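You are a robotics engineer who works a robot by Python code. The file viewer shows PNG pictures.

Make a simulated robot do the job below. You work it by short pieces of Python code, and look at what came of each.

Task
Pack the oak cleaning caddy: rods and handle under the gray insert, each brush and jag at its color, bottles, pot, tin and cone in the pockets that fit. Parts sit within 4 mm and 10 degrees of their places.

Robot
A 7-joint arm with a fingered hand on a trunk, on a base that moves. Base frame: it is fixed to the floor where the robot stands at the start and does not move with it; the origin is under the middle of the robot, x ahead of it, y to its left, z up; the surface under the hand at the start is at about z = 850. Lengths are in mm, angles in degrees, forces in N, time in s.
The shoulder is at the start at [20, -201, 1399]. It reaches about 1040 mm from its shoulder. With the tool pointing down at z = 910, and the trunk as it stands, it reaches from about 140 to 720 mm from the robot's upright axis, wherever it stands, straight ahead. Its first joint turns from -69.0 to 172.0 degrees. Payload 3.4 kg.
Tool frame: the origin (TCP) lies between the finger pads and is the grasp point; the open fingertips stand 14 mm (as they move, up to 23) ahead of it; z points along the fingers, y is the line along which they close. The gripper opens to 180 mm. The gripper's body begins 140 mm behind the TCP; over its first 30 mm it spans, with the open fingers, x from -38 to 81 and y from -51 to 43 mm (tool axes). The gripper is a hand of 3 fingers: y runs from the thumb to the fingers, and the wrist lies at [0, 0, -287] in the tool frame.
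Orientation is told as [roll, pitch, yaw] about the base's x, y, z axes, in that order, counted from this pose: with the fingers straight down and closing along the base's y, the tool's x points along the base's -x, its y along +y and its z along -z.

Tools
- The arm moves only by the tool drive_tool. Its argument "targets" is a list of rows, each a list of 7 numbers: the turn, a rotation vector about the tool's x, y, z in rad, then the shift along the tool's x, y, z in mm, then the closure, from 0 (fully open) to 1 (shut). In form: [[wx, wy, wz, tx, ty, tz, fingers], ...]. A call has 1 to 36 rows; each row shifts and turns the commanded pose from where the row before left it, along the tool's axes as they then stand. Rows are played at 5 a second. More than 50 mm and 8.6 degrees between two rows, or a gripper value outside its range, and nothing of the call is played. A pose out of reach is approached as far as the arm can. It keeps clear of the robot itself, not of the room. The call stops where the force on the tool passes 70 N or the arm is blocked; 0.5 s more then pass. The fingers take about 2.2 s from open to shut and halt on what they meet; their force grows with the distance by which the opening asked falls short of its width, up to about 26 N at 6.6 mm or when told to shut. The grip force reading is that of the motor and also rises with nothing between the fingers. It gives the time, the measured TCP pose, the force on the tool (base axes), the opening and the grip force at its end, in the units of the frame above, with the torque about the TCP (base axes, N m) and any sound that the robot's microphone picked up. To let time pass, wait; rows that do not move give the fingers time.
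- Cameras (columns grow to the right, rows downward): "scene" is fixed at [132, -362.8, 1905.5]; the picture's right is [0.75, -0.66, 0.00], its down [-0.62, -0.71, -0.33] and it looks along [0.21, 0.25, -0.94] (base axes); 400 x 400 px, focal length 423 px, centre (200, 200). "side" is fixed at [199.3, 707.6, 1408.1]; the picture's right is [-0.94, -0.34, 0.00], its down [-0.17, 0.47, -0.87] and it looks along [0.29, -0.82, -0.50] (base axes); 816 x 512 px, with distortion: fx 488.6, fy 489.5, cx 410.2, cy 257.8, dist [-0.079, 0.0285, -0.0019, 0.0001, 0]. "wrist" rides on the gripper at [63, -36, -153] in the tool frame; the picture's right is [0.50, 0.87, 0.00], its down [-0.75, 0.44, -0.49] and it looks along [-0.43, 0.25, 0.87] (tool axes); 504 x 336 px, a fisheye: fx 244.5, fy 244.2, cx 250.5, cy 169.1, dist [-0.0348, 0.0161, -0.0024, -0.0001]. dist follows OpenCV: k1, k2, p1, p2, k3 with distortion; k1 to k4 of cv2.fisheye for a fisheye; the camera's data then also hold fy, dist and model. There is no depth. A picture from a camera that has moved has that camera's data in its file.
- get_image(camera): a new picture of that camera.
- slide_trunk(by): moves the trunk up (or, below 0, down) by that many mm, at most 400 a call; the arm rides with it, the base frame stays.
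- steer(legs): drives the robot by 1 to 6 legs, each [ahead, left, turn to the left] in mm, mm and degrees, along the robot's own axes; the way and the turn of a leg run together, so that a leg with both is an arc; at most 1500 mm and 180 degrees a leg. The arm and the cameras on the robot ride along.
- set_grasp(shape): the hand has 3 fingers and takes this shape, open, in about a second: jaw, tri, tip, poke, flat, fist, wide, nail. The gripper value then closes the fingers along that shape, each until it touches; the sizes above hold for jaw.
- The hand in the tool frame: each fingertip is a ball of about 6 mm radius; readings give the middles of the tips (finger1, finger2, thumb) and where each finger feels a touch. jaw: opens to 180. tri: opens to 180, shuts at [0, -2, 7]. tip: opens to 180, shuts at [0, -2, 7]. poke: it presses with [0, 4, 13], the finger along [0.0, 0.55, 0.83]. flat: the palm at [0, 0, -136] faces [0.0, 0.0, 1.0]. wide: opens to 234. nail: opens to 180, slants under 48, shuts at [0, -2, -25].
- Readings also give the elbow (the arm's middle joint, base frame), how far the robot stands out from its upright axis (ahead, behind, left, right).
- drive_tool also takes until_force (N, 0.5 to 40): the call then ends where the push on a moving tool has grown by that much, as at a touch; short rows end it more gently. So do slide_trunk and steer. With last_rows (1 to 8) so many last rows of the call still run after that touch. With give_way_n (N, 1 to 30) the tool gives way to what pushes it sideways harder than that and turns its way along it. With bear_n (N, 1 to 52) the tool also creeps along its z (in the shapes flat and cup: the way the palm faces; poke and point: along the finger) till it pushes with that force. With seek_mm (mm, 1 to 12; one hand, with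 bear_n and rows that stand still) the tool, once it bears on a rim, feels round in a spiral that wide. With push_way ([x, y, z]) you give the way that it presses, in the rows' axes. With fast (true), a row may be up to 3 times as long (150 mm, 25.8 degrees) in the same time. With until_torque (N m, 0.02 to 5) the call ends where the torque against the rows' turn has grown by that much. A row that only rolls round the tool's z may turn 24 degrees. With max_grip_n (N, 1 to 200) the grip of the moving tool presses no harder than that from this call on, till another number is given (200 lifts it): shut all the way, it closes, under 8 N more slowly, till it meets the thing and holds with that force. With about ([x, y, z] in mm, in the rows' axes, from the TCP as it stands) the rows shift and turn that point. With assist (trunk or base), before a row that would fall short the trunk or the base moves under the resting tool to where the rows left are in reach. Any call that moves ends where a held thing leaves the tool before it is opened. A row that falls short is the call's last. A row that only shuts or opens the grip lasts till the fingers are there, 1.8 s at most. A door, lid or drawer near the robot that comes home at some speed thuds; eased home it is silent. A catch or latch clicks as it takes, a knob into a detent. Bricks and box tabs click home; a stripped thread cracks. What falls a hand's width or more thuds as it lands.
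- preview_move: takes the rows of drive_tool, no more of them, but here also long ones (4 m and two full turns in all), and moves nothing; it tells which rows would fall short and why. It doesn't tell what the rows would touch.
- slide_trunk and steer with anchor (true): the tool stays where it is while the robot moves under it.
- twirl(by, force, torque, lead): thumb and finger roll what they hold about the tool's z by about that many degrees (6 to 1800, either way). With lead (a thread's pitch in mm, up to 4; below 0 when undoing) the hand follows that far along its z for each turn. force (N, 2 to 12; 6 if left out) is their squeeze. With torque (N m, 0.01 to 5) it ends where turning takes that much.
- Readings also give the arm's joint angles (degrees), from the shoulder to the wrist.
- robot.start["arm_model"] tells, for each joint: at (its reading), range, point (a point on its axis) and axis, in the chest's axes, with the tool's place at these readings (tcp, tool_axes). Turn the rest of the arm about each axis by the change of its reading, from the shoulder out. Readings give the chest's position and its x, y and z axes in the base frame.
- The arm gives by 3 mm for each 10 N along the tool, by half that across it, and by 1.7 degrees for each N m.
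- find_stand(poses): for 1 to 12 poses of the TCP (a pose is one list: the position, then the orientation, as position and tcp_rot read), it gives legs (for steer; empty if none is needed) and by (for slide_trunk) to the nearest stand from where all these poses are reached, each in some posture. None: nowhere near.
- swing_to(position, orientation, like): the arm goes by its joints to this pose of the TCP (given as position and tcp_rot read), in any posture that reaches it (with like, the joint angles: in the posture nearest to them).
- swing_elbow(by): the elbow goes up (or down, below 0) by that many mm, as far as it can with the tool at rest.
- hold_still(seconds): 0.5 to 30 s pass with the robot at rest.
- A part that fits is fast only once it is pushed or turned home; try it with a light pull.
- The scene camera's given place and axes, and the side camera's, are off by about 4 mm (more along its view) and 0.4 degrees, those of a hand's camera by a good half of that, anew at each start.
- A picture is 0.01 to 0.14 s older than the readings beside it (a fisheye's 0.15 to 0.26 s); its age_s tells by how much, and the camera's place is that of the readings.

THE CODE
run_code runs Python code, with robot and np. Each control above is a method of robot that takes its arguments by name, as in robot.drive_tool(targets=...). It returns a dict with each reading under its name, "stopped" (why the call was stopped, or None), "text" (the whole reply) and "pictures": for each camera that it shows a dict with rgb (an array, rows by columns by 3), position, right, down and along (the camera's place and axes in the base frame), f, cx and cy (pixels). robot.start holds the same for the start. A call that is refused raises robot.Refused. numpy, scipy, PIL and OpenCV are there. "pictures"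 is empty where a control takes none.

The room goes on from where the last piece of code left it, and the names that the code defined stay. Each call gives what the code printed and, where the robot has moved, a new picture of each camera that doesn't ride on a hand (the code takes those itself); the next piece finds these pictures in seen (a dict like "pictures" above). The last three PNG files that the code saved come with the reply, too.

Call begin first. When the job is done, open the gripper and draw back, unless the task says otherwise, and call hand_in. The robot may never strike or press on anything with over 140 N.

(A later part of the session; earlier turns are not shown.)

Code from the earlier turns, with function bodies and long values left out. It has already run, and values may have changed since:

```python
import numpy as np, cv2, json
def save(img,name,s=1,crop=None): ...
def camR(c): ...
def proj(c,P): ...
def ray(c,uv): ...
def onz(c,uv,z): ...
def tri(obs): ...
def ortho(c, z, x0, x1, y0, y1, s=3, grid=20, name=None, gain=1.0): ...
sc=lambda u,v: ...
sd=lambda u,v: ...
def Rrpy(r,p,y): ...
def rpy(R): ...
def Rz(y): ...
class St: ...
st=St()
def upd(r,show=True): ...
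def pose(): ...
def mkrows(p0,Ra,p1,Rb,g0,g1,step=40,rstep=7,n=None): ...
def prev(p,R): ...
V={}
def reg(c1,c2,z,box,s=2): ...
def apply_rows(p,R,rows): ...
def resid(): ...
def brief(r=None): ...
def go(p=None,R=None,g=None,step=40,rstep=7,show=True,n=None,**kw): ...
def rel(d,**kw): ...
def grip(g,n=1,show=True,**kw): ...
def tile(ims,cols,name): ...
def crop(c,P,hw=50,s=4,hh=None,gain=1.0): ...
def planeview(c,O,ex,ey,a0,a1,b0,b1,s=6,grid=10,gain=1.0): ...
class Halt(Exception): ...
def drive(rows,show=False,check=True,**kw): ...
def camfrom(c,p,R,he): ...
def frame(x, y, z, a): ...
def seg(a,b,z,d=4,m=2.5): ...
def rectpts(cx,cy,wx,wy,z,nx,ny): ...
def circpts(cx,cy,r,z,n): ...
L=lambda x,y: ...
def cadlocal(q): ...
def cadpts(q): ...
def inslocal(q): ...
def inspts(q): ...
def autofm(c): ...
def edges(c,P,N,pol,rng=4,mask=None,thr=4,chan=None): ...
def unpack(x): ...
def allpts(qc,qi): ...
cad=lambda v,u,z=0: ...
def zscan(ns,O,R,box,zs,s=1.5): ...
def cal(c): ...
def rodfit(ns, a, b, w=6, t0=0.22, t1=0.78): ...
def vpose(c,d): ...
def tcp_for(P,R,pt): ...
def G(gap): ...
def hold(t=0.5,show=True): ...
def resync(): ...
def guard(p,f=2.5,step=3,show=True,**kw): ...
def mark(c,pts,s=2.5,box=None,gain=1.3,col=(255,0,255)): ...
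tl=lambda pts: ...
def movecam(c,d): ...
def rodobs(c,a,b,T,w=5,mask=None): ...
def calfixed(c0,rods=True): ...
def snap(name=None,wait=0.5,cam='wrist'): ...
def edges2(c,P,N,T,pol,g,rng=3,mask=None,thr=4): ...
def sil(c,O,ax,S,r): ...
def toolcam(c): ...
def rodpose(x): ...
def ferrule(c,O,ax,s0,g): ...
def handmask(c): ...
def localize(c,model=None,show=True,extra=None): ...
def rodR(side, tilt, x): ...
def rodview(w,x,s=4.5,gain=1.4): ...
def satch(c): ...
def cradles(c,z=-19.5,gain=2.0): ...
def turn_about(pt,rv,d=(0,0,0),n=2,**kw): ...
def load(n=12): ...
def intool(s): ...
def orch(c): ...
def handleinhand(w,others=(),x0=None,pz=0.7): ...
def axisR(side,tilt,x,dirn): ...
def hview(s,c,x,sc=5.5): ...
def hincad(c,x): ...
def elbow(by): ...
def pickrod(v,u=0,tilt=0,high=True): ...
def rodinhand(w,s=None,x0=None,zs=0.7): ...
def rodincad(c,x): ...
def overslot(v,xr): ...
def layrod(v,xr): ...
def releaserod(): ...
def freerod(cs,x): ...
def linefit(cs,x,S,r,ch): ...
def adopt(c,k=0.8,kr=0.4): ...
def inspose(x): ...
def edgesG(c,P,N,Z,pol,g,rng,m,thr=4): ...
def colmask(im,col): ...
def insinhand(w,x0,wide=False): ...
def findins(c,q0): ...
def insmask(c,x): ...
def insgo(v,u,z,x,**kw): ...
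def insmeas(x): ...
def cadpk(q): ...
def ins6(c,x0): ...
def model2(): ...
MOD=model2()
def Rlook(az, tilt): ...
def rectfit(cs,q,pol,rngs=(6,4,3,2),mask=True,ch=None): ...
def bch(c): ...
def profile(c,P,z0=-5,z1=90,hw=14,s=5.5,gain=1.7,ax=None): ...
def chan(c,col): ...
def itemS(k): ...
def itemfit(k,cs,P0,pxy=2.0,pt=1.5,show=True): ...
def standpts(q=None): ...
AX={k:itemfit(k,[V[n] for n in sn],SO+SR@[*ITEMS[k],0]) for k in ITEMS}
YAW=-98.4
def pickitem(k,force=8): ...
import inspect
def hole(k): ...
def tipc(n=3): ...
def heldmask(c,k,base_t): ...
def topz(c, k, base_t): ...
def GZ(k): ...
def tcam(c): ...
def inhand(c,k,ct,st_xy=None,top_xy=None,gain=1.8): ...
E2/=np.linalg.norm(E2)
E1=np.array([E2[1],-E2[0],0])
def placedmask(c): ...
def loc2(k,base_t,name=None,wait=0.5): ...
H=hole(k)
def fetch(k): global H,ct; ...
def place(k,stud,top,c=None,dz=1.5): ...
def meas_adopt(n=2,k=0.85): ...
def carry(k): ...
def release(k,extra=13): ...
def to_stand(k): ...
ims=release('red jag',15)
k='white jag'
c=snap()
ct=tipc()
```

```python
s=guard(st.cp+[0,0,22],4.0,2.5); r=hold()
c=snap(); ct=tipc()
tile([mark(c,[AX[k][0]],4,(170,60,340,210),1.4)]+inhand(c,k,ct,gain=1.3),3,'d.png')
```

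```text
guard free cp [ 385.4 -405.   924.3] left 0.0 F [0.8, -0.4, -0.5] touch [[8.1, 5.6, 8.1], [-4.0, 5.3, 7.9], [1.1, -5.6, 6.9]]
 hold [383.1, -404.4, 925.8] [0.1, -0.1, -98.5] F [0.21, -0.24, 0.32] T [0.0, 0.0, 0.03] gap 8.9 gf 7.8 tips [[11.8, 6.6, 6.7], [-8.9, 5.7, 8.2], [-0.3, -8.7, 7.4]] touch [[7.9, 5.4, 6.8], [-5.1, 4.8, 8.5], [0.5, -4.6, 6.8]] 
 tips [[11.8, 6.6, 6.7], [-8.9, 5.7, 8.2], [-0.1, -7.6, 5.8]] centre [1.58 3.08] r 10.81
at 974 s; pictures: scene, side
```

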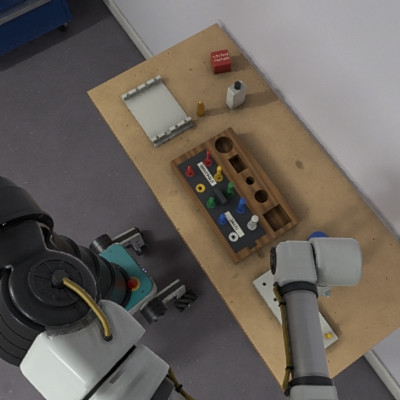

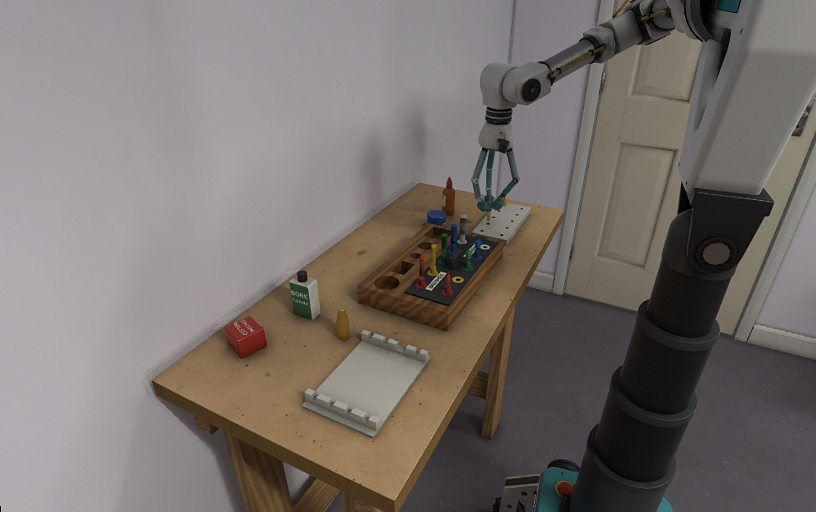

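```python
tile([mark(c,[AX[k][0]],3,(170,60,340,210),1.4)]+inhand(c,k,ct,gain=1.3),3,'d.png')
```

```text
at 974 s; pictures: d.png
```

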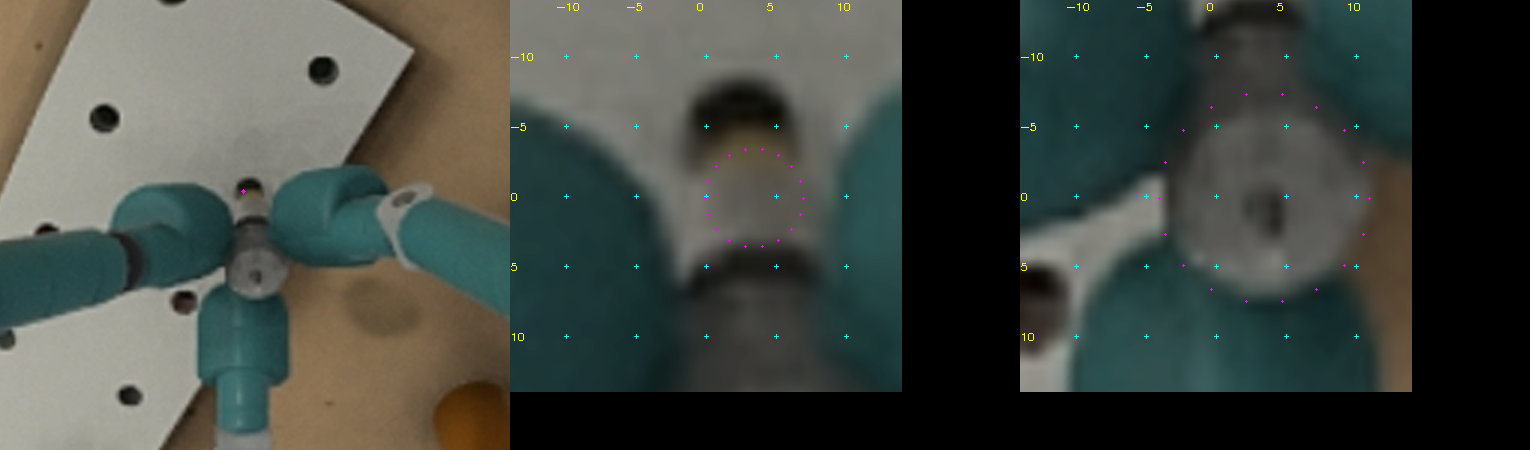

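```python
def fetch2(k):
    global ct,H
    carry(k); H=hole(k); ct=tipc()
    base_t=np.array([ct[0],ct[1],7+GZ(k)]); T=tcp_for(H,Rz(YAW),base_t)
    go(T+[0,0,45],step=20)
    c=loc2(k,base_t,'h1'); print(ct@E1,ct@E2)
    tile(inhand(c,k,ct),2,'c.png')
fetch2('white jag')
```

```text
tips [[11.8, 6.6, 6.7], [-9.3, 6.3, 7.2], [0.3, -9.4, 6.9]] centre [1.31 2.  ] r 11.45
t 981.2 p [354.8, -225.1, 979.9] rot [0.1, -0.1, -98.5] res [-0.7  0.1  0.5 -0.1 -0.1 -0.1] F [0.6, -0.8, 0.2] gap 9.3 gf 8.5  {'touch': [[8.2, 5.4, 7.4], [-4.9, 5.3, 6.8], [1.1, -4.4, 6.8]]}
loc n 72 true-cmd [-1.71 -0.03 -0.  ] [-0.15  0.04  0.07] med 0.16
2.3919874920675976 -0.14563548662447032
at 982 s; pictures: scene, side, c.png
```

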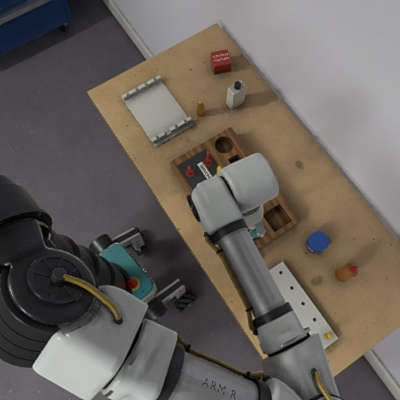

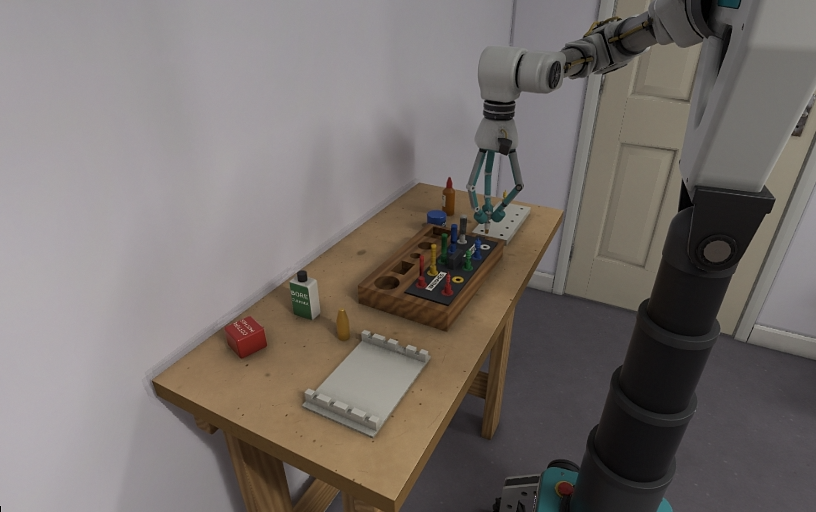

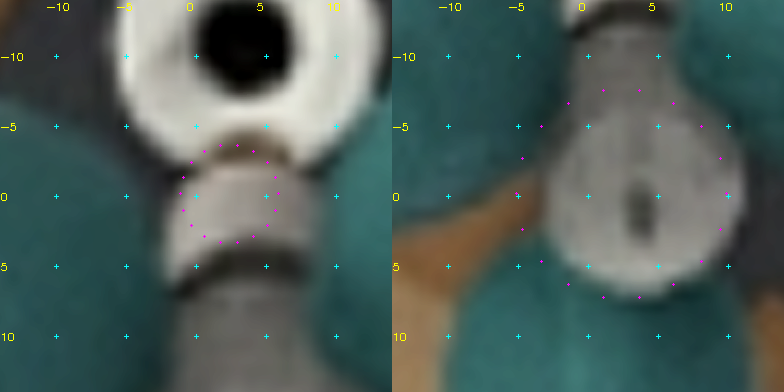

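```python
ims=place('white jag',(3.4,-1.2),(3.9,0.0),V['h1'],-0.3); tile(ims,3,'a.png')
```

```text
tilt 1.7 bt [ 2.5  2.6 36.8]
loc n 75 true-cmd [0.07 0.47 0.27] [ 0.05 -0.01  0.07] med 0.21
loc n 70 true-cmd [ 0.18 -0.93  0.37] [ 0.04 -0.04  0.03] med 0.25
base-hole [ 0.21 -0.91 13.38]
 guard STOP cp [ 354.1 -225.9  944.2] left 9.0 F [0.3, -0.6, 1.4] touch [[7.1, 6.1, 7.0], [-5.6, 5.4, 7.2], [1.0, -4.8, 6.5]]
 hold [353.6, -225.3, 944.3] [1.4, -0.8, -98.4] F [0.11, -0.02, 0.84] T [0.0, 0.03, 0.01] gap 9.9 gf 7.8 tips [[11.8, 6.6, 6.7], [-9.2, 5.4, 7.9], [0.5, -9.0, 6.3]] touch [[8.0, 6.1, 6.8], [-5.2, 4.6, 7.1], [2.1, -5.5, 7.4]] 
loc n 72 true-cmd [-0.55 -0.66  0.47] [-0.   -0.02  0.04] med 0.2
base-hole [-0.44 -1.11 10.01]
at 986 s; pictures: scene, side, a.png
```

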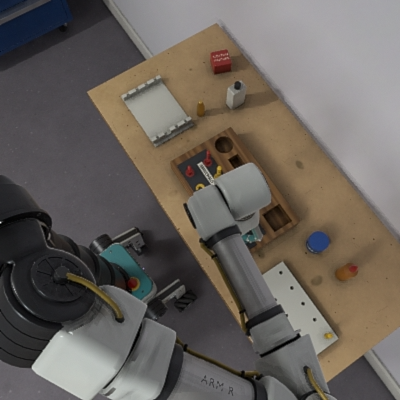

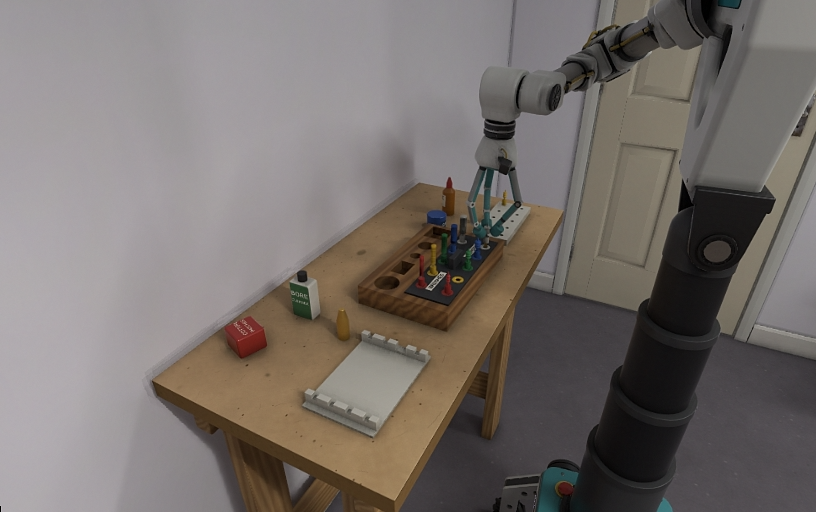

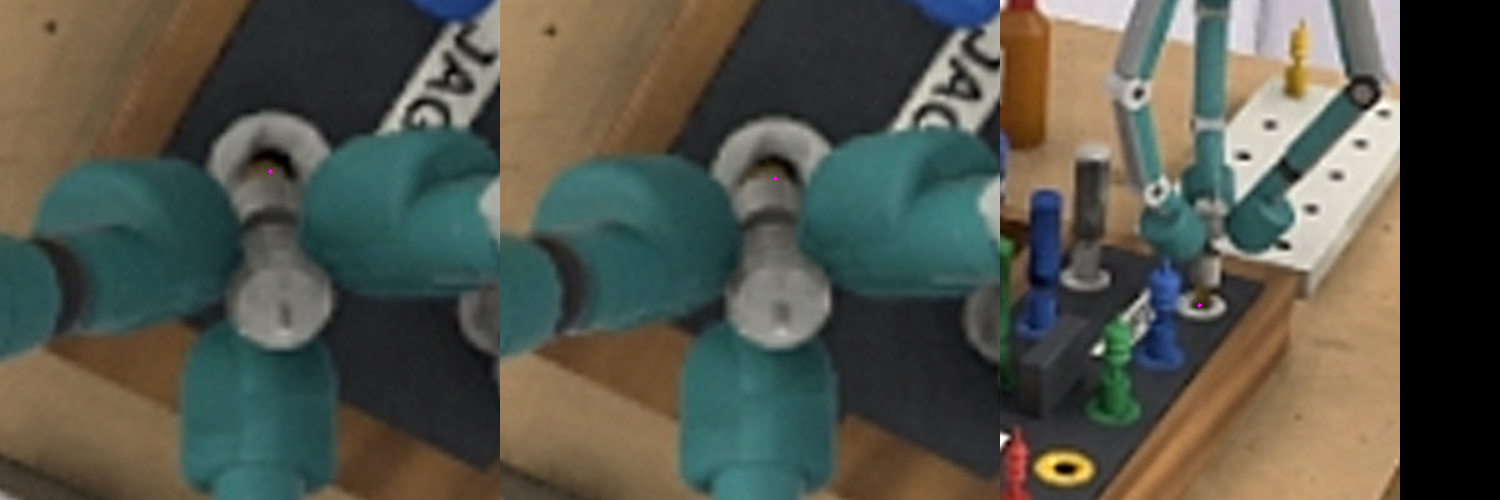

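```python
def retry(k,off=(0,0,0)):
    k,bt,T,R=st.pl; H=hole(k)
    c=V['pl']; adopt(c,1.0)
    go(T+np.array(off)+[0,0,12],R,show=False); c=loc2(k,bt); e=c['lp']+c['lR']@bt-H; print('base-hole',e.round(2)); adopt(c,0.6)
    ims=inhand(c,k,bt)
    s=guard(T+np.array(off)+[0,0,0.5],2.0,2.0)
    if not s:
        for i in range(7):
            r=hold(0.5,False); print('  ',st.cp[2].round(1),r['mean force'])
            if r['mean force'][2]>1.3: break
            go(st.cp+[0,0,-0.8],show=False)
    hold()
    c=loc2(k,bt,'pl',0); e=c['lp']+c['lR']@bt-H; print('base-hole',e.round(2)); st.e=e
    return ims+inhand(c,k,bt)
tile(retry('white jag',(0.1,0.2,0)),4,'a.png')
```

```text
loc n 70 true-cmd [-0.45  0.09 -0.2 ] [0.04 0.04 0.06] med 0.27
base-hole [-0.37  0.32 11.8 ]
 guard free cp [ 354.1 -225.3  935.1] left 0.0 F [0.4, -0.3, 0.0] touch [[8.3, 6.7, 6.7], [-5.0, 5.3, 7.5], [1.1, -5.1, 7.1]]
   935.1 [-0.24, -0.02, 0.02]
   934.3 [-0.16, -0.1, 0.07]
   933.5 [-0.19, -0.48, 2.28]
 hold [355.2, -223.9, 932.4] [1.4, -0.7, -98.4] F [-0.01, -0.13, 2.78] T [0.0, 0.01, 0.01] gap 9.9 gf 7.9 tips [[11.8, 6.6, 6.7], [-9.2, 5.4, 7.9], [-0.4, -9.2, 6.9]] touch [[8.0, 6.3, 6.7], [-4.8, 5.2, 7.4], [1.2, -5.3, 7.0]] 
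loc n 72 true-cmd [-0.18  0.26  0.02] [ 0.06 -0.03  0.05] med 0.29
base-hole [-0.07  0.52 -1.07]
at 992 s; pictures: scene, side, a.png
```

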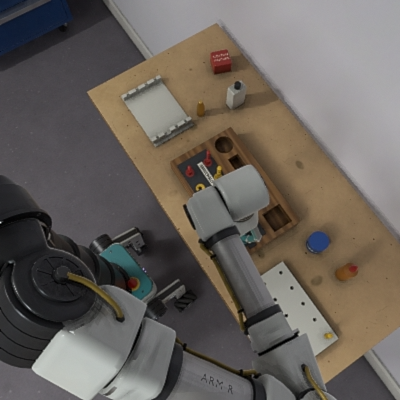

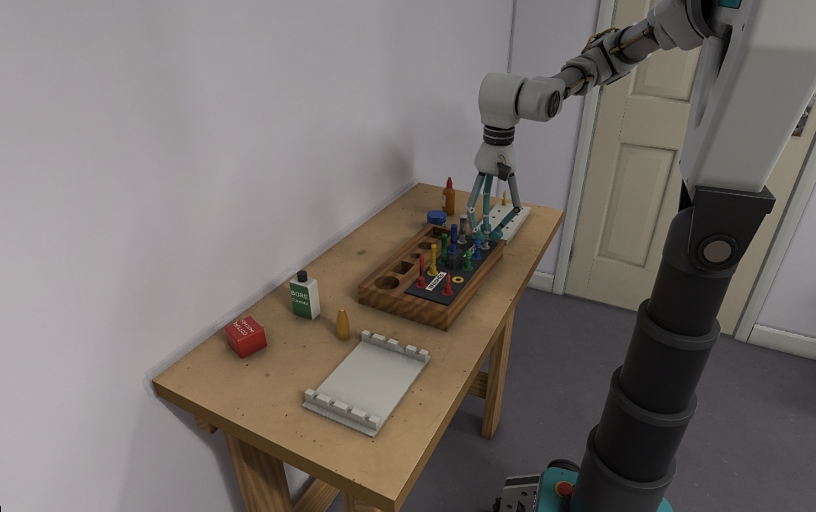

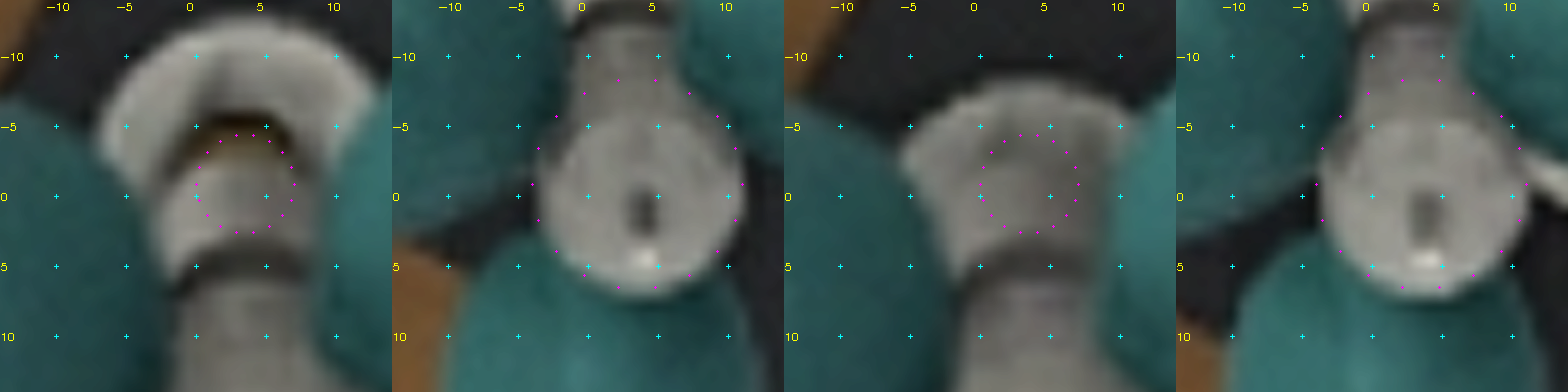

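```python
go(st.cp+[0,0,1.5],show=False)
ims=release('white jag',16); tile(ims,2,'a.png')
fetch('yellow jag')
```

```text
hold [354.3, -224.0, 934.9] [1.4, -0.8, -98.4] F [-0.15, 0.3, -0.02] T [0.0, 0.03, -0.02] gap 30.7 gf 0.2 tips [[18.3, 10.3, 6.9], [-19.0, 11.5, 7.0], [0.6, -21.4, 7.9]] touch None 
 guard free cp [ 354.1 -225.3  980. ] left 0.0 F [0.2, 0.7, -0.1] touch None
loc n 83 true-cmd [-0.26 -0.4  -0.22] [-0.09 -0.02  0.06] med 0.18
yellow jag [-0.42 -0.17 -0.03 -0.01  0.02] [18]
 guard free cp [ 369.7 -535.5  902.3] left 0.0 F [0.1, 0.3, -0.2] touch None
 hold [369.1, -537.3, 901.0] [0.1, 0.1, -98.4] F [0.12, 0.24, -0.35] T [0.05, -0.01, -0.01] gap 5.2 gf 8.7 tips [[7.8, 5.2, 7.1], [-9.5, 4.6, 6.1], [-0.1, -6.1, 7.4]] touch [[5.2, 3.6, 6.6], [-4.8, 3.5, 7.0], [0.1, -2.2, 6.4]] 
dz 0.6386925382456639
 guard free cp [ 369.7 -535.5  924.3] left 0.0 F [0.6, 0.9, 1.2] touch [[4.1, 3.9, 6.7], [-4.5, 4.1, 7.2], [-0.6, -1.9, 6.6]]
 hold [370.0, -536.2, 921.9] [0.2, 0.0, -98.4] F [-0.38, -0.04, -0.36] T [0.02, -0.02, 0.0] gap 5.2 gf 7.7 tips [[7.8, 5.2, 7.1], [-9.5, 4.6, 6.1], [-0.1, -6.1, 7.4]] touch [[4.3, 4.1, 6.6], [-5.2, 4.5, 7.0], [0.3, -2.7, 6.4]] 
 tips [[7.8, 5.2, 7.1], [-9.5, 4.6, 6.1], [-0.1, -6.1, 7.4]] centre [-0.78  2.78] r 8.91
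t 1024.2 p [379.4, -74.2, 978.1] rot [0.0, 0.0, -98.2] res [ 2.5 -0.  -1.3  0.   0.   0.2] F [1.2, -0.3, 0.0] gap 4.3 gf 8.0  {'touch': [[4.7, 4.2, 7.3], [-4.7, 3.3, 7.0], [-0.3, -2.2, 6.7]]}
loc n 73 true-cmd [ 1.16 -1.02 -1.15] [-0.05 -0.    0.1 ] med 0.18
2.0323473282921873 2.0558277700537406
at 1025 s; pictures: scene, side, a.png, b.png, c.png
```

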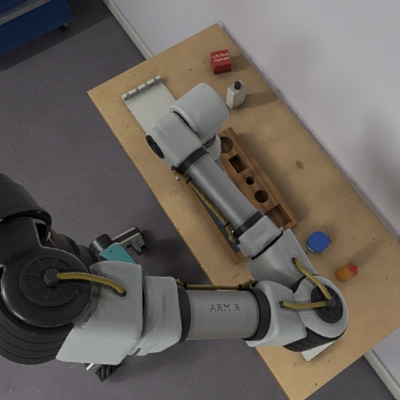

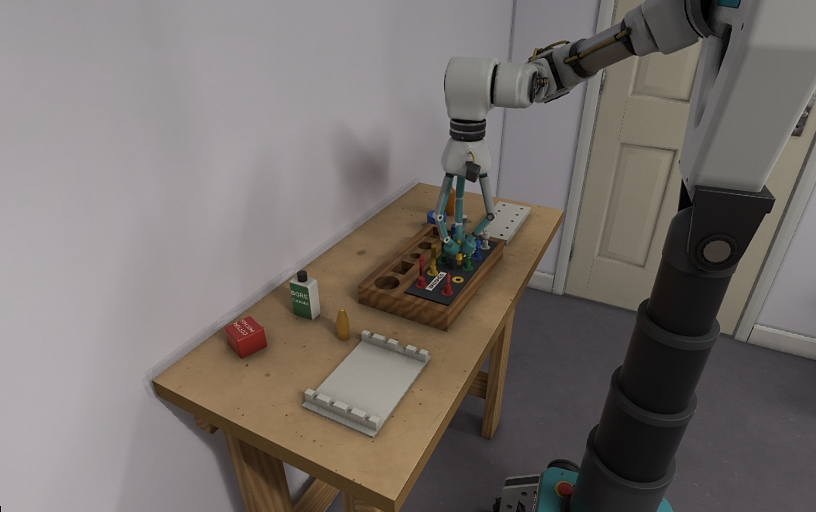

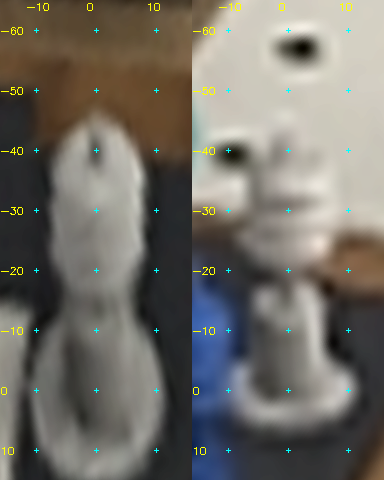

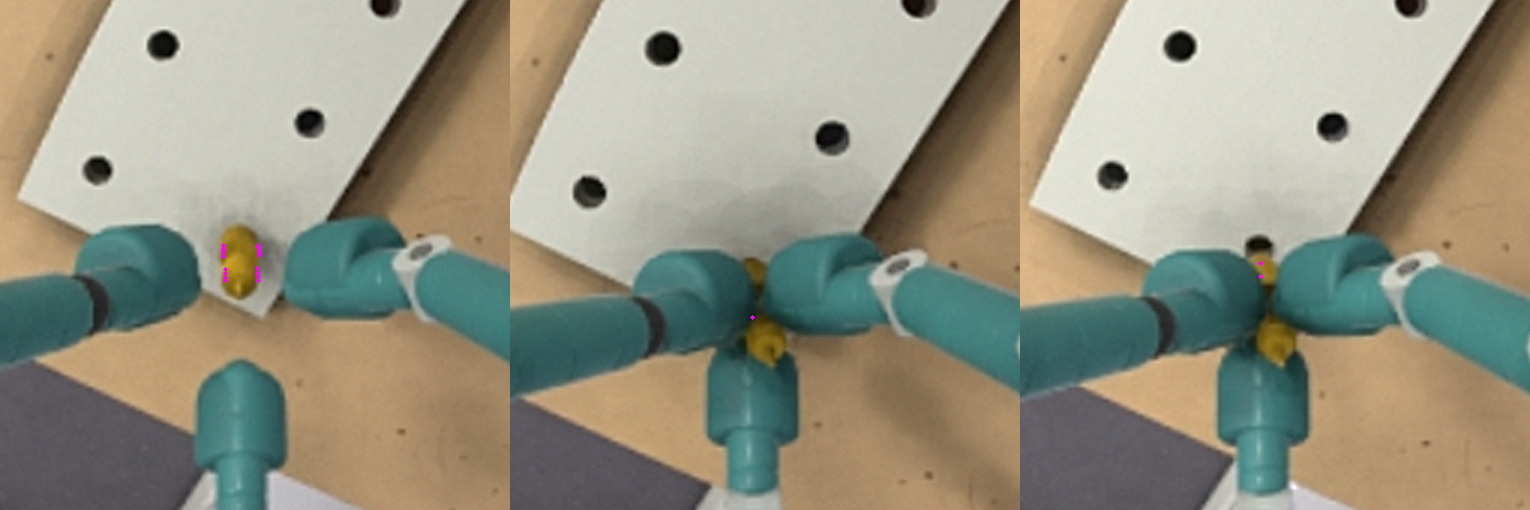

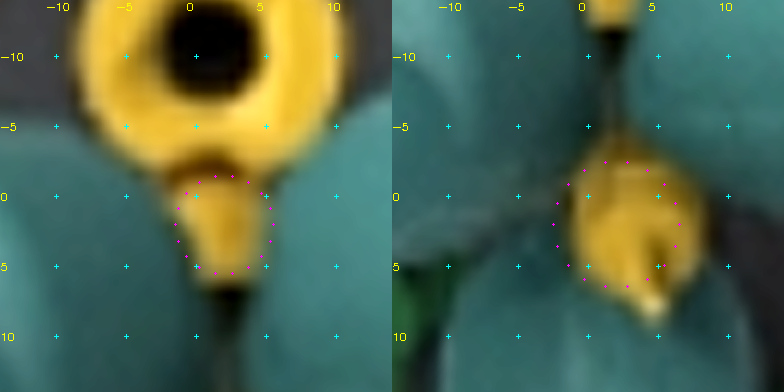

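```python
ims=place('yellow jag',(1.0,0.2),(3.8,2.8),V['h1'],1.0); tile(ims,3,'a.png')
```

```text
tilt 4.6 bt [ 0.5  1.5 35.5]
loc n 62 true-cmd [-0.96  0.87  0.02] [0.18 0.07 0.01] med 0.21
loc n 63 true-cmd [ 0.46 -0.85  0.1 ] [ 0.16  0.08 -0.03] med 0.2
base-hole [ 0.41 -0.75 13.09]
 guard free cp [375.3 -74.6 933.7] left 0.0 F [0.3, 1.1, 0.2] touch [[3.7, 3.6, 7.4], [-4.4, 3.8, 7.3], [-0.4, -1.7, 6.5]]
   933.7 [0.2, 0.32, -0.19]
   932.9 [-0.13, -0.02, -0.06]
   932.1 [0.11, 0.38, -0.32]
   931.3 [-0.48, -0.05, 1.0]
   930.5 [0.1, 0.54, 2.59]
 hold [376.6, -75.2, 931.8] [4.7, -0.9, -98.6] F [-0.05, -0.14, 2.48] T [-0.04, 0.01, 0.04] gap 4.5 gf 8.4 tips [[7.8, 5.2, 7.1], [-7.9, 5.0, 7.5], [-0.1, -6.1, 7.4]] touch [[4.7, 4.4, 7.3], [-4.6, 4.0, 6.7], [0.2, -2.5, 6.7]] 
loc n 66 true-cmd [ 0.99 -0.39  0.78] [-0.1  -0.15 -0.02] med 0.23
base-hole [ 1.06 -0.42 -1.92]
at 1035 s; pictures: scene, side, a.png
```

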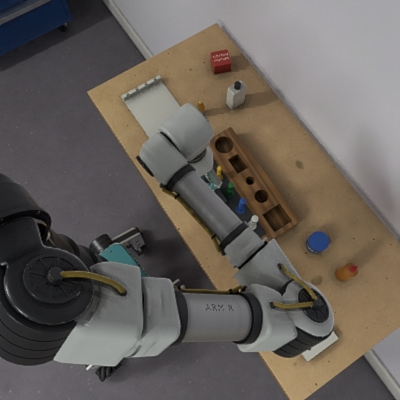

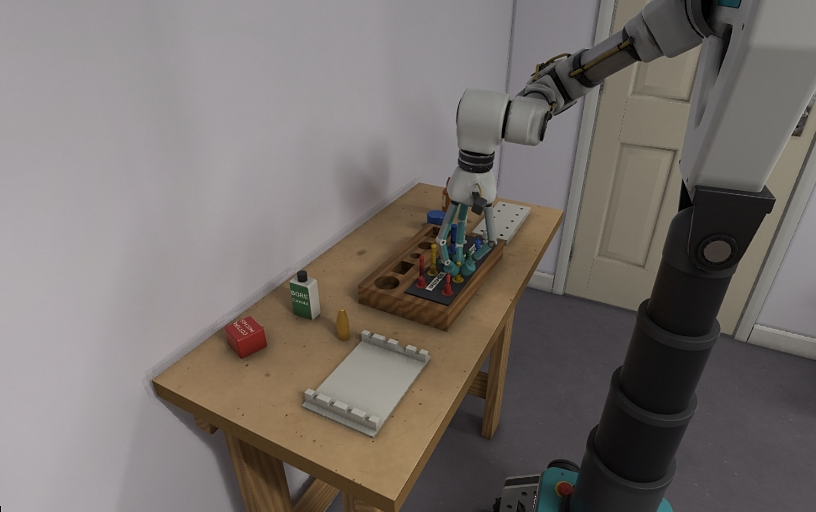

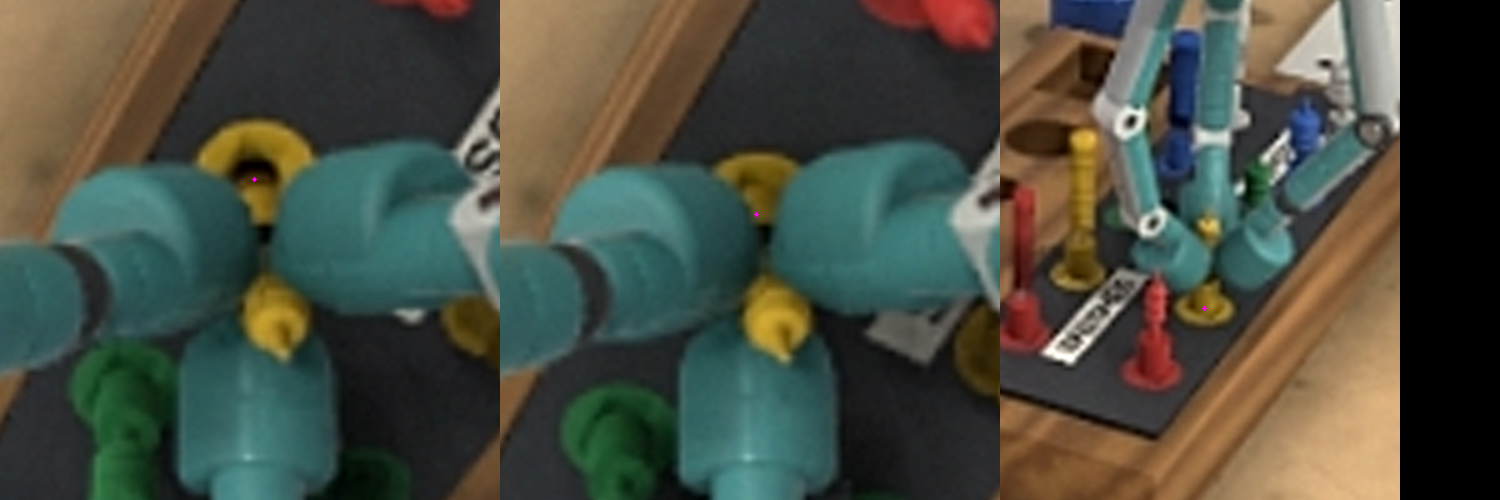

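```python
go(st.cp+[0,0,1.8],show=False)
ims=release('yellow jag',14); tile(ims,2,'a.png')
go([430,60,1030],g=0.0,show=False)
SV=[]
for i,p in enumerate([(520,140,1010),(570,230,1010),(570,60,1020),(480,230,1000)]):
    go(p,show=False); c=snap('sv%d'%i); localize(c,MOD,extra=placedmask(c)); SV.append(c)
print(st.r['elbow'],st.r['joint angles'])
tile([mark(c,[[0,0,0]],1.7,gain=1.3) for c in SV],2,'b.png')
```

```text
hold [377.7, -73.8, 932.8] [4.7, -0.9, -98.6] F [0.08, 0.08, -0.09] T [0.0, -0.01, 0.0] gap 23.6 gf 0.1 tips [[15.0, 9.0, 6.7], [-15.0, 8.1, 7.6], [0.1, -17.1, 6.1]] touch None 
 guard free cp [375.3 -74.6 977.3] left 0.0 F [0.6, 0.2, -0.4] touch None
loc n 48 true-cmd [ 2.12 -1.38  1.09] [ 0.01 -0.04 -0.01] med 0.19
loc n 79 true-cmd [-0.9   0.55  0.3 ] [0.   0.09 0.05] med 0.26
loc n 14 true-cmd [-0.16  1.34 -1.43] [0.09 0.03 0.03] med 0.26
loc n 55 true-cmd [-0.77  1.54  0.45] [0.08 0.09 0.04] med 0.28
loc n 92 true-cmd [-0.48  1.7  -0.3 ] [0.07 0.07 0.07] med 0.27
[377.6, -119.9, 1276.7] [70.6, -7.0, -86.9, 83.7, 70.1, -93.1, 98.1]
at 1051 s; pictures: scene, side, a.png, b.png
```

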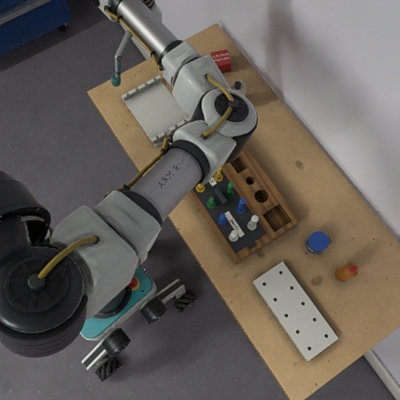

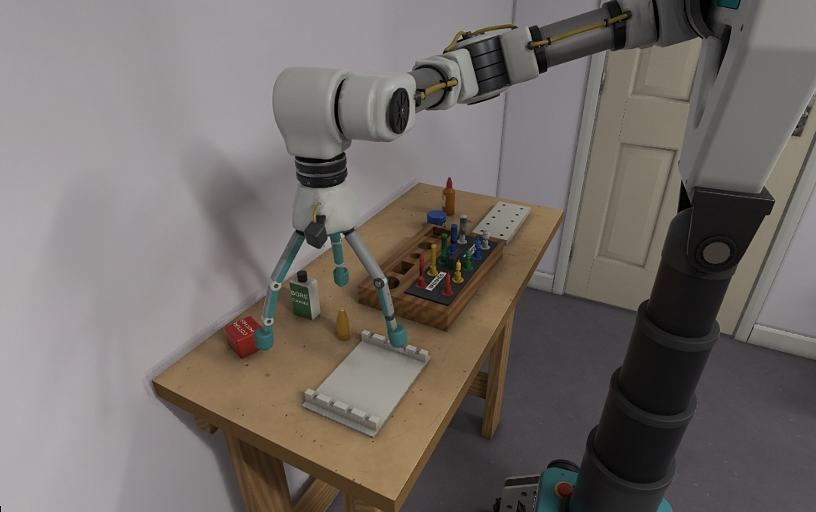

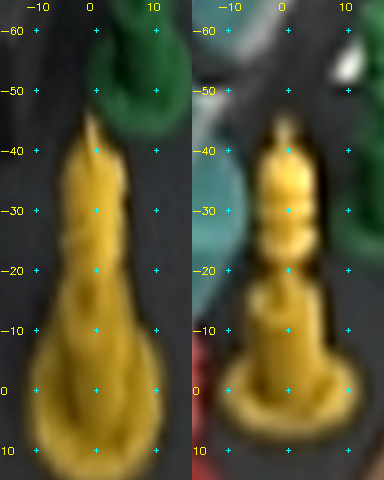

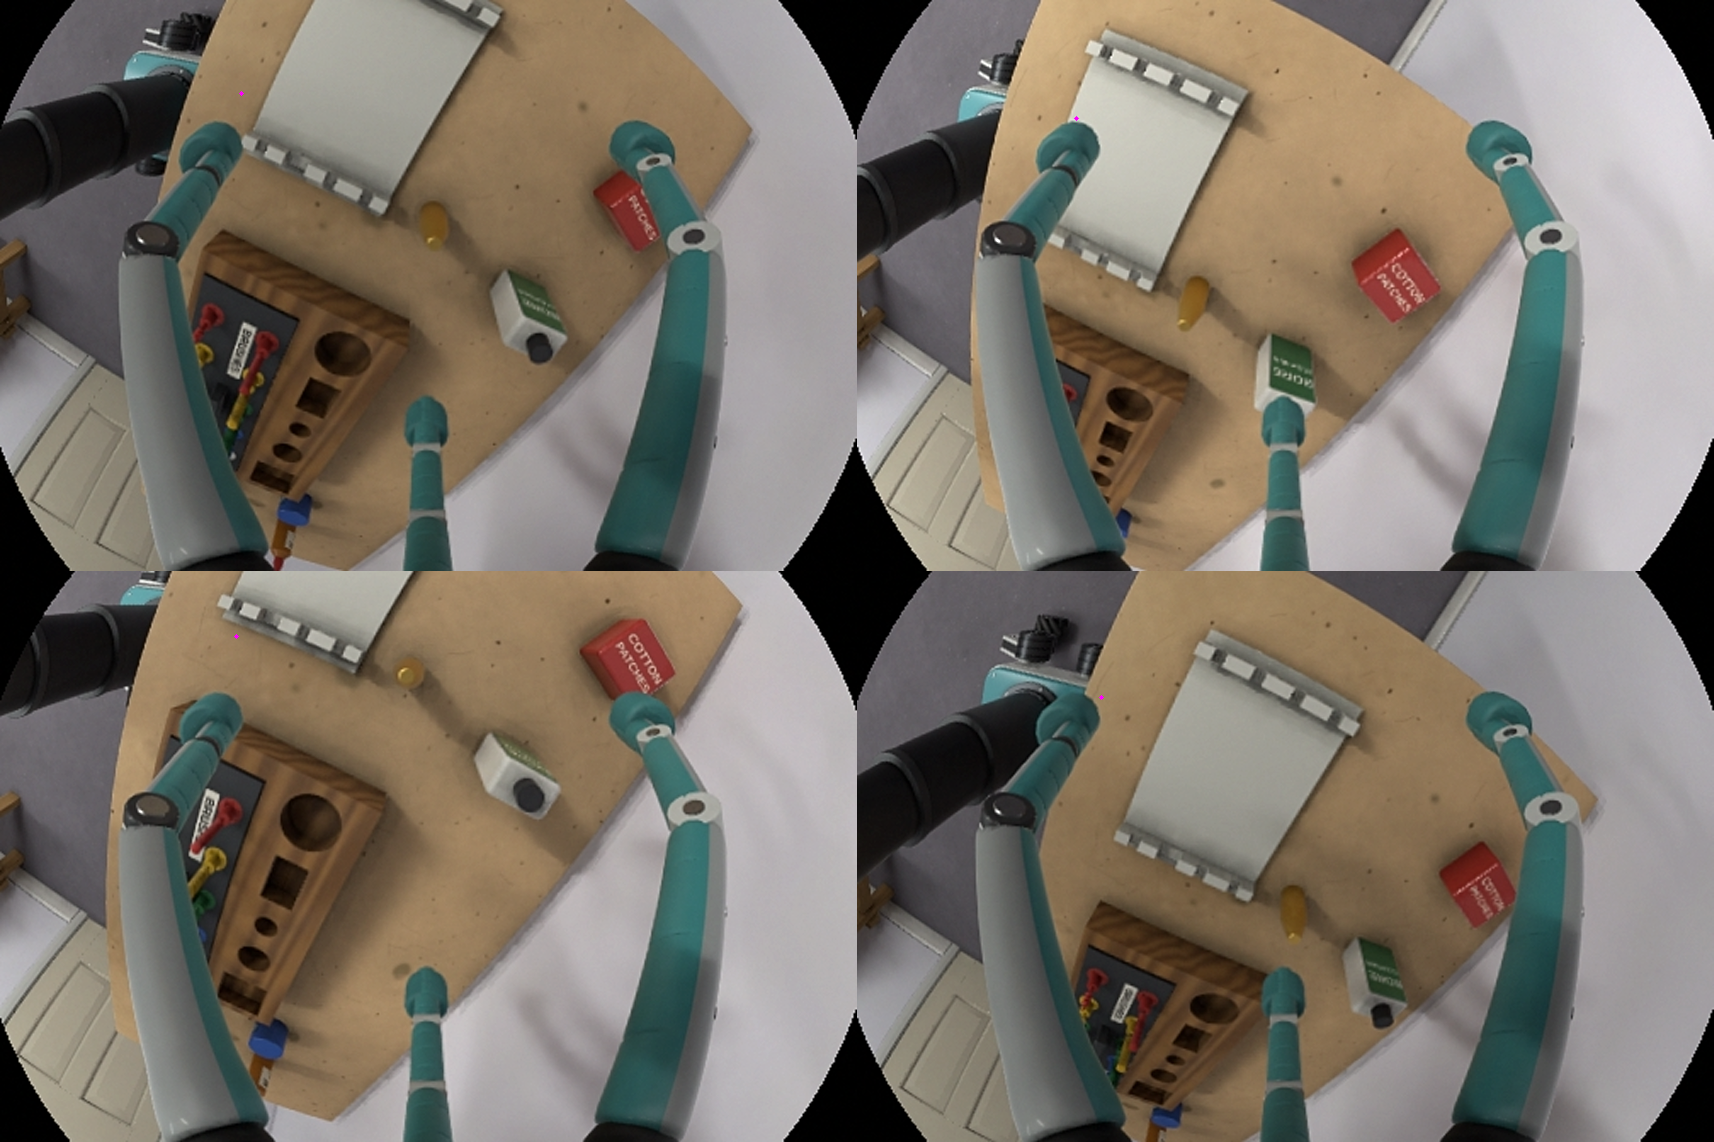

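```python
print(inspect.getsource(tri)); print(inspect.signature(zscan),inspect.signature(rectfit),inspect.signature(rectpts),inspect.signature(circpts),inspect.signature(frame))
s=snap('svs',0,'side'); sc=snap('svc',0,'scene')
def px(i,u,v): return (SV[i]['cal'],((u%857)/1.7,(v%571)/1.7))
def tri2(obs):
    A=np.zeros((3,3)); b=np.zeros(3)
    for c,uv in obs:
        d=ray(c,*uv); d=d/np.linalg.norm(d); M=np.eye(3)-np.outer(d,d); A+=M; b+=M@c['position']
    P=np.linalg.solve(A,b); print(P.round(1),[np.linalg.norm(proj(c,P)-uv).round(1) for c,uv in obs]); return P
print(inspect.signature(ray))
Pc=tri2([px(0,434,242),px(1,1184,324),px(2,405,674),px(3,1295,938)])
Pb=tri2([px(0,540,351),px(2,531,799),px(3,1382,1019)])
ims=[profile(c,np.r_[Pc[:2],850],-15,80,20,5,1.6) for c in(SV[0],SV[1],SV[3],s)]
ims+=[profile(c,np.r_[Pb[:2],850],-25,115,35,4,1.6) for c in(SV[0],SV[1],SV[3],s)]
tile(ims,4,'a.png')
```

```text
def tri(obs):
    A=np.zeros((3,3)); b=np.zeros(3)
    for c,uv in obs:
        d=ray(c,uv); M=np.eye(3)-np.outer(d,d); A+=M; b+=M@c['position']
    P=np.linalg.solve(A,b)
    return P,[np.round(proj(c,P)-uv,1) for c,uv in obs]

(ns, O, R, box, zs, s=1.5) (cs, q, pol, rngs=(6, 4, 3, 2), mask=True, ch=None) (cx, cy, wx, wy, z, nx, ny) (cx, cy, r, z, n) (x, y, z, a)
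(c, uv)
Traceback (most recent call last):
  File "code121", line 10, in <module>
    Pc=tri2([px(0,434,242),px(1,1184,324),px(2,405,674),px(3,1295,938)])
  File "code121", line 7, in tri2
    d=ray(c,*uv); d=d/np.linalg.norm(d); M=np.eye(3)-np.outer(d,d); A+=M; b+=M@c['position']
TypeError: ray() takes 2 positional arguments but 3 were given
at 1051 s; pictures: none, as the robot has not moved
```

```python
def px(i,u,v): return (SV[i]['cal'],np.array([((u%857)+.5)/1.7-.5,((v%571)+.5)/1.7-.5]))
Pc,e=tri([px(0,434,242),px(1,1184,324),px(2,405,674),px(3,1295,938)]); print(Pc,e)
Pb,e=tri([px(0,540,351),px(2,531,799),px(3,1382,1019)]); print(Pb,e)
ims=[profile(c,np.r_[Pc[:2],850],-15,80,20,5,1.6) for c in(SV[0],SV[1],SV[3],s)]
ims+=[profile(c,np.r_[Pb[:2],850],-25,115,35,4,1.6) for c in(SV[0],SV[1],SV[3],s)]
tile(ims,4,'a.png')
```

```text
[538.17740023 108.56460185 911.96677102] [array([0.1, 0. ]), array([-0.2,  0.2]), array([ 0.7, -0. ]), array([-0.5, -0.2])]
[637.65039747  67.8504716  937.5402954 ] [array([0.1, 0.5]), array([-0.9, -0.2]), array([ 0.6, -0.2])]
at 1051 s; pictures: a.png
```

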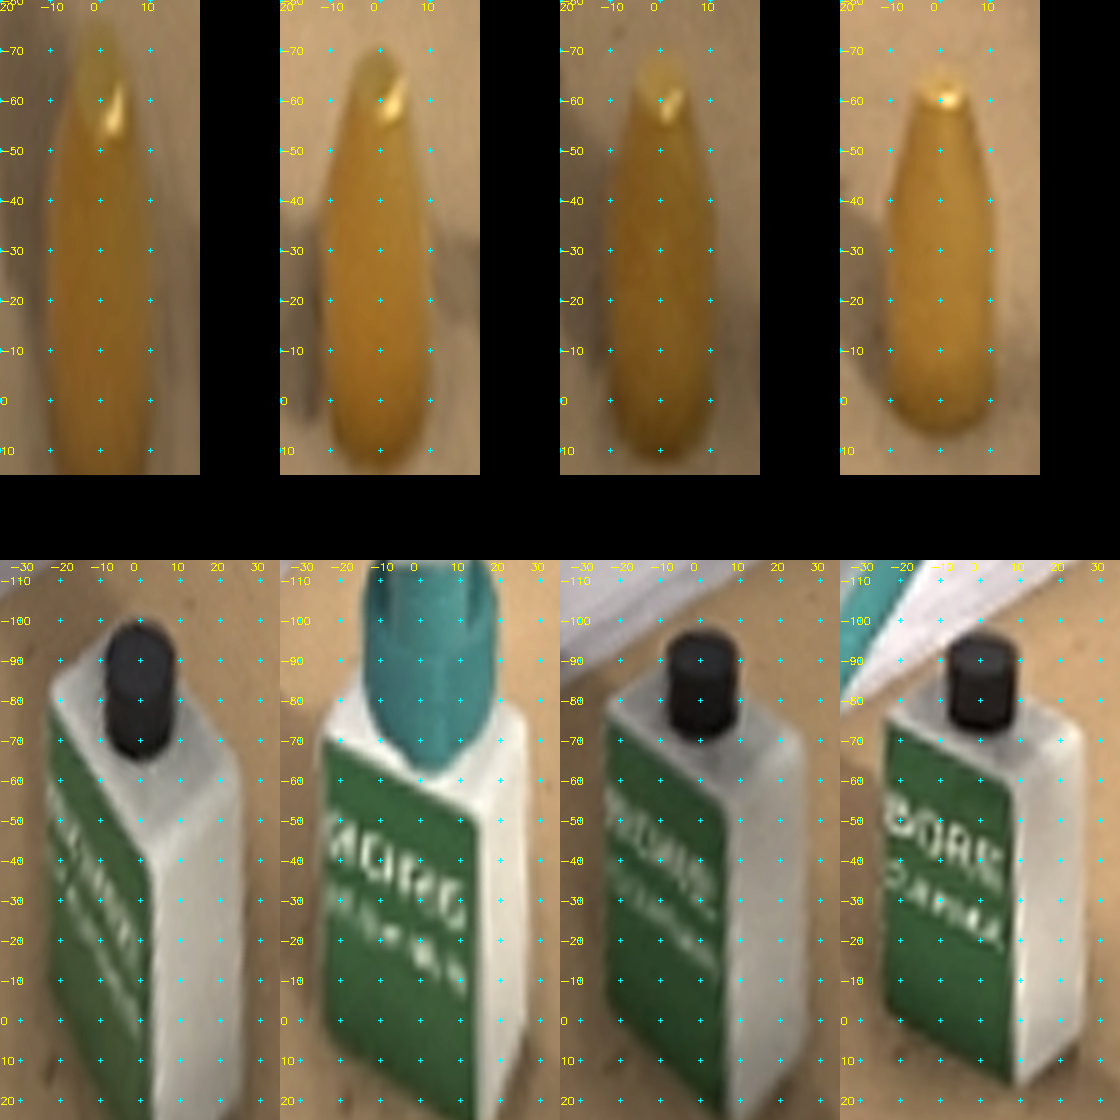

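```python
def topv(c,P,z,hw=40,s=4.5,gain=1.5):
    return planeview(c['cal'],np.array([P[0],P[1],z]),[0,-1,0],[-1,0,0],-hw,hw,-hw,hw,s,10,gain)
Pt=np.array([685,187,898.])
ims=[topv(c,Pb,924) for c in (SV[0],SV[2],SV[3],s)]+[topv(c,Pt,896,45,4) for c in (SV[1],SV[2],SV[3],s)]
ims+=[topv(c,Pb,850) for c in (SV[0],SV[2],SV[3],s)]+[topv(c,Pt,850,45,4) for c in (SV[1],SV[2],SV[3],s)]
tile(ims,4,'a.png')
```

```text
at 1051 s; pictures: a.png
```

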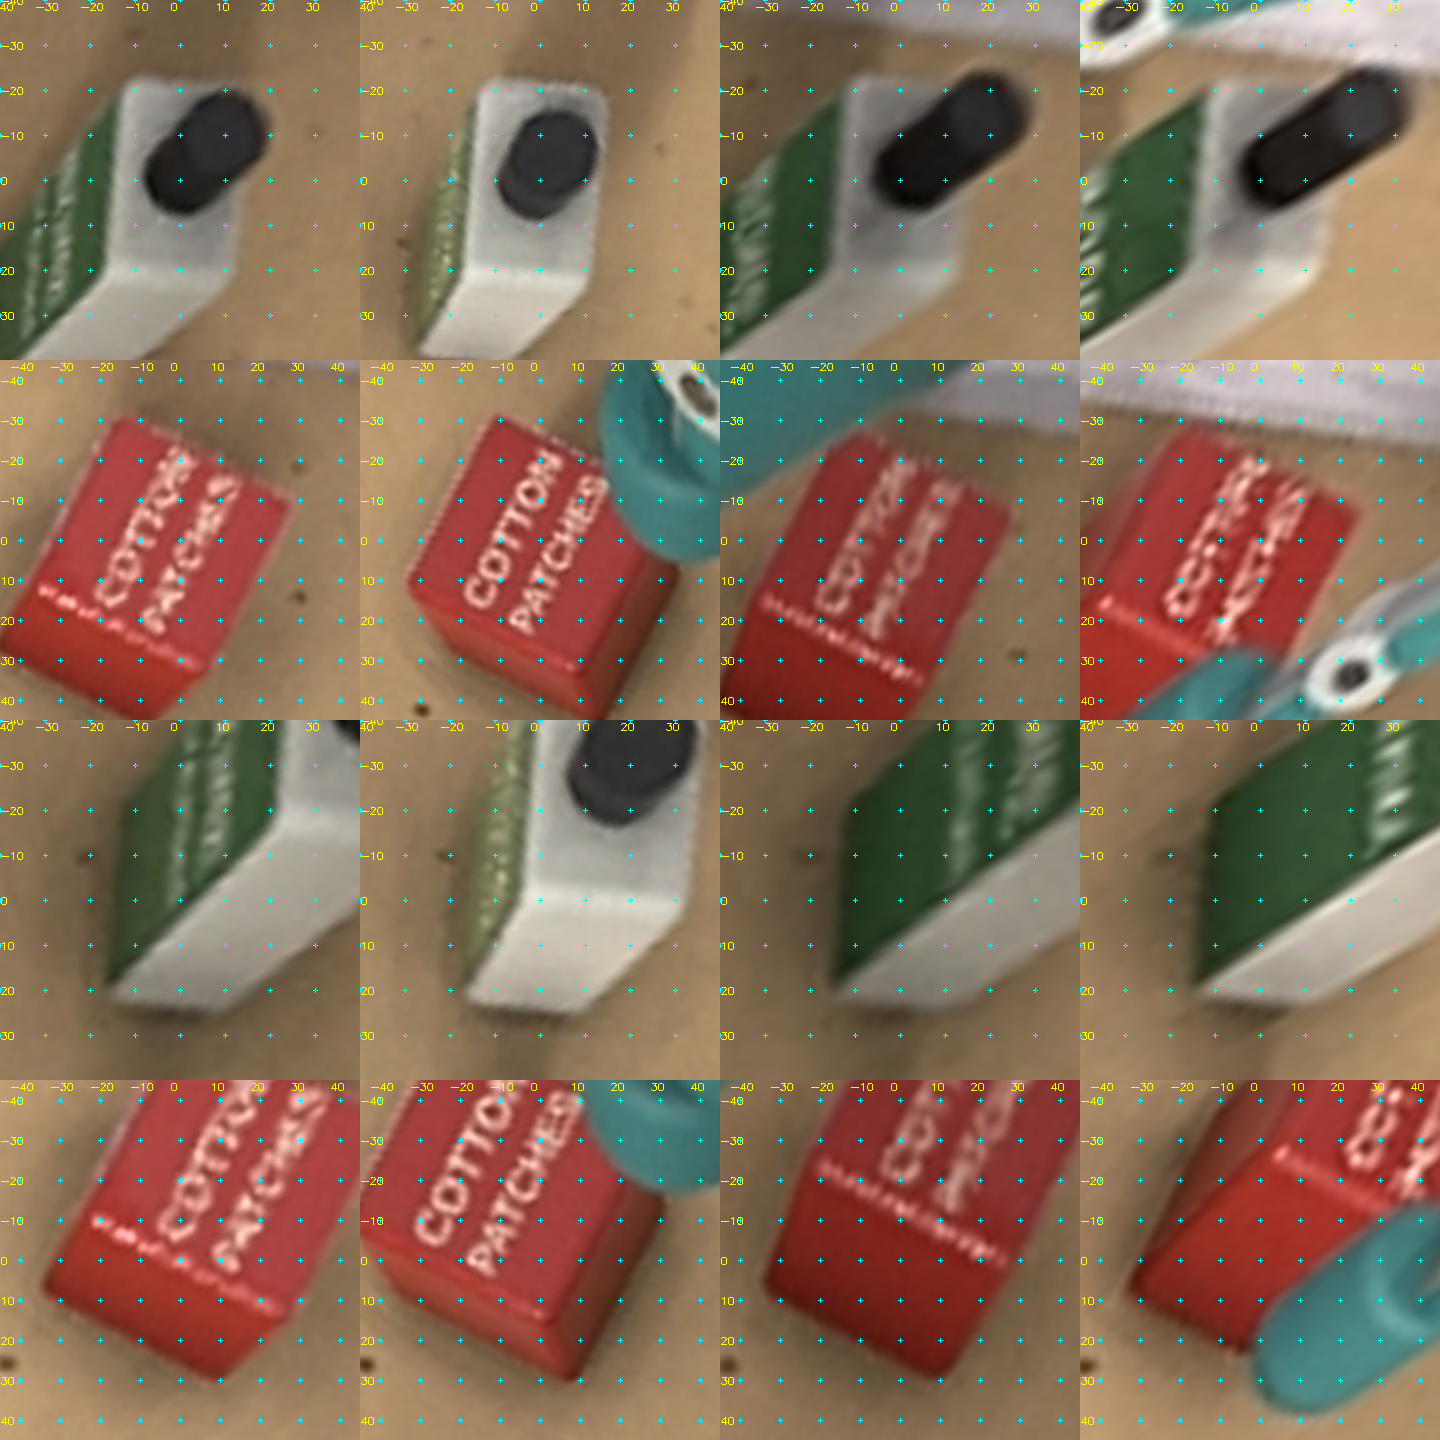

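```python
adopt(SV[3],0.8)
go([500,100,1030],show=False)
for i,p in enumerate([(530,-60,1010),(520,-170,1010),(520,-290,1020),(520,-390,1030),(440,-330,1020)]):
    go(p,show=False); c=snap('sv%d'%(i+4)); localize(c,MOD,extra=placedmask(c)); SV.append(c)
print(st.r['elbow'],st.r['joint angles'])
tile([mark(c,[[0,0,0]],1.7,gain=1.5) for c in SV[4:]],2,'b.png')
```

```text
loc n 97 true-cmd [-0.41 -0.44  0.42] [0.02 0.07 0.03] med 0.29
loc n 86 true-cmd [-1.38 -0.95  1.42] [-0.    0.09 -0.03] med 0.28
loc n 43 true-cmd [-2.38  0.8   0.28] [0.08 0.11 0.03] med 0.3
loc n 8 true-cmd [-2.26  2.1   0.29] [0.17 0.14 0.03] med 0.35
loc n 43 true-cmd [-3.01 -0.12  0.92] [0.08 0.2  0.02] med 0.22
[151.3, -557.3, 1335.4] [61.1, 72.4, -72.7, 128.6, 76.6, -87.3, 63.7]
at 1063 s; pictures: scene, side, b.png
```

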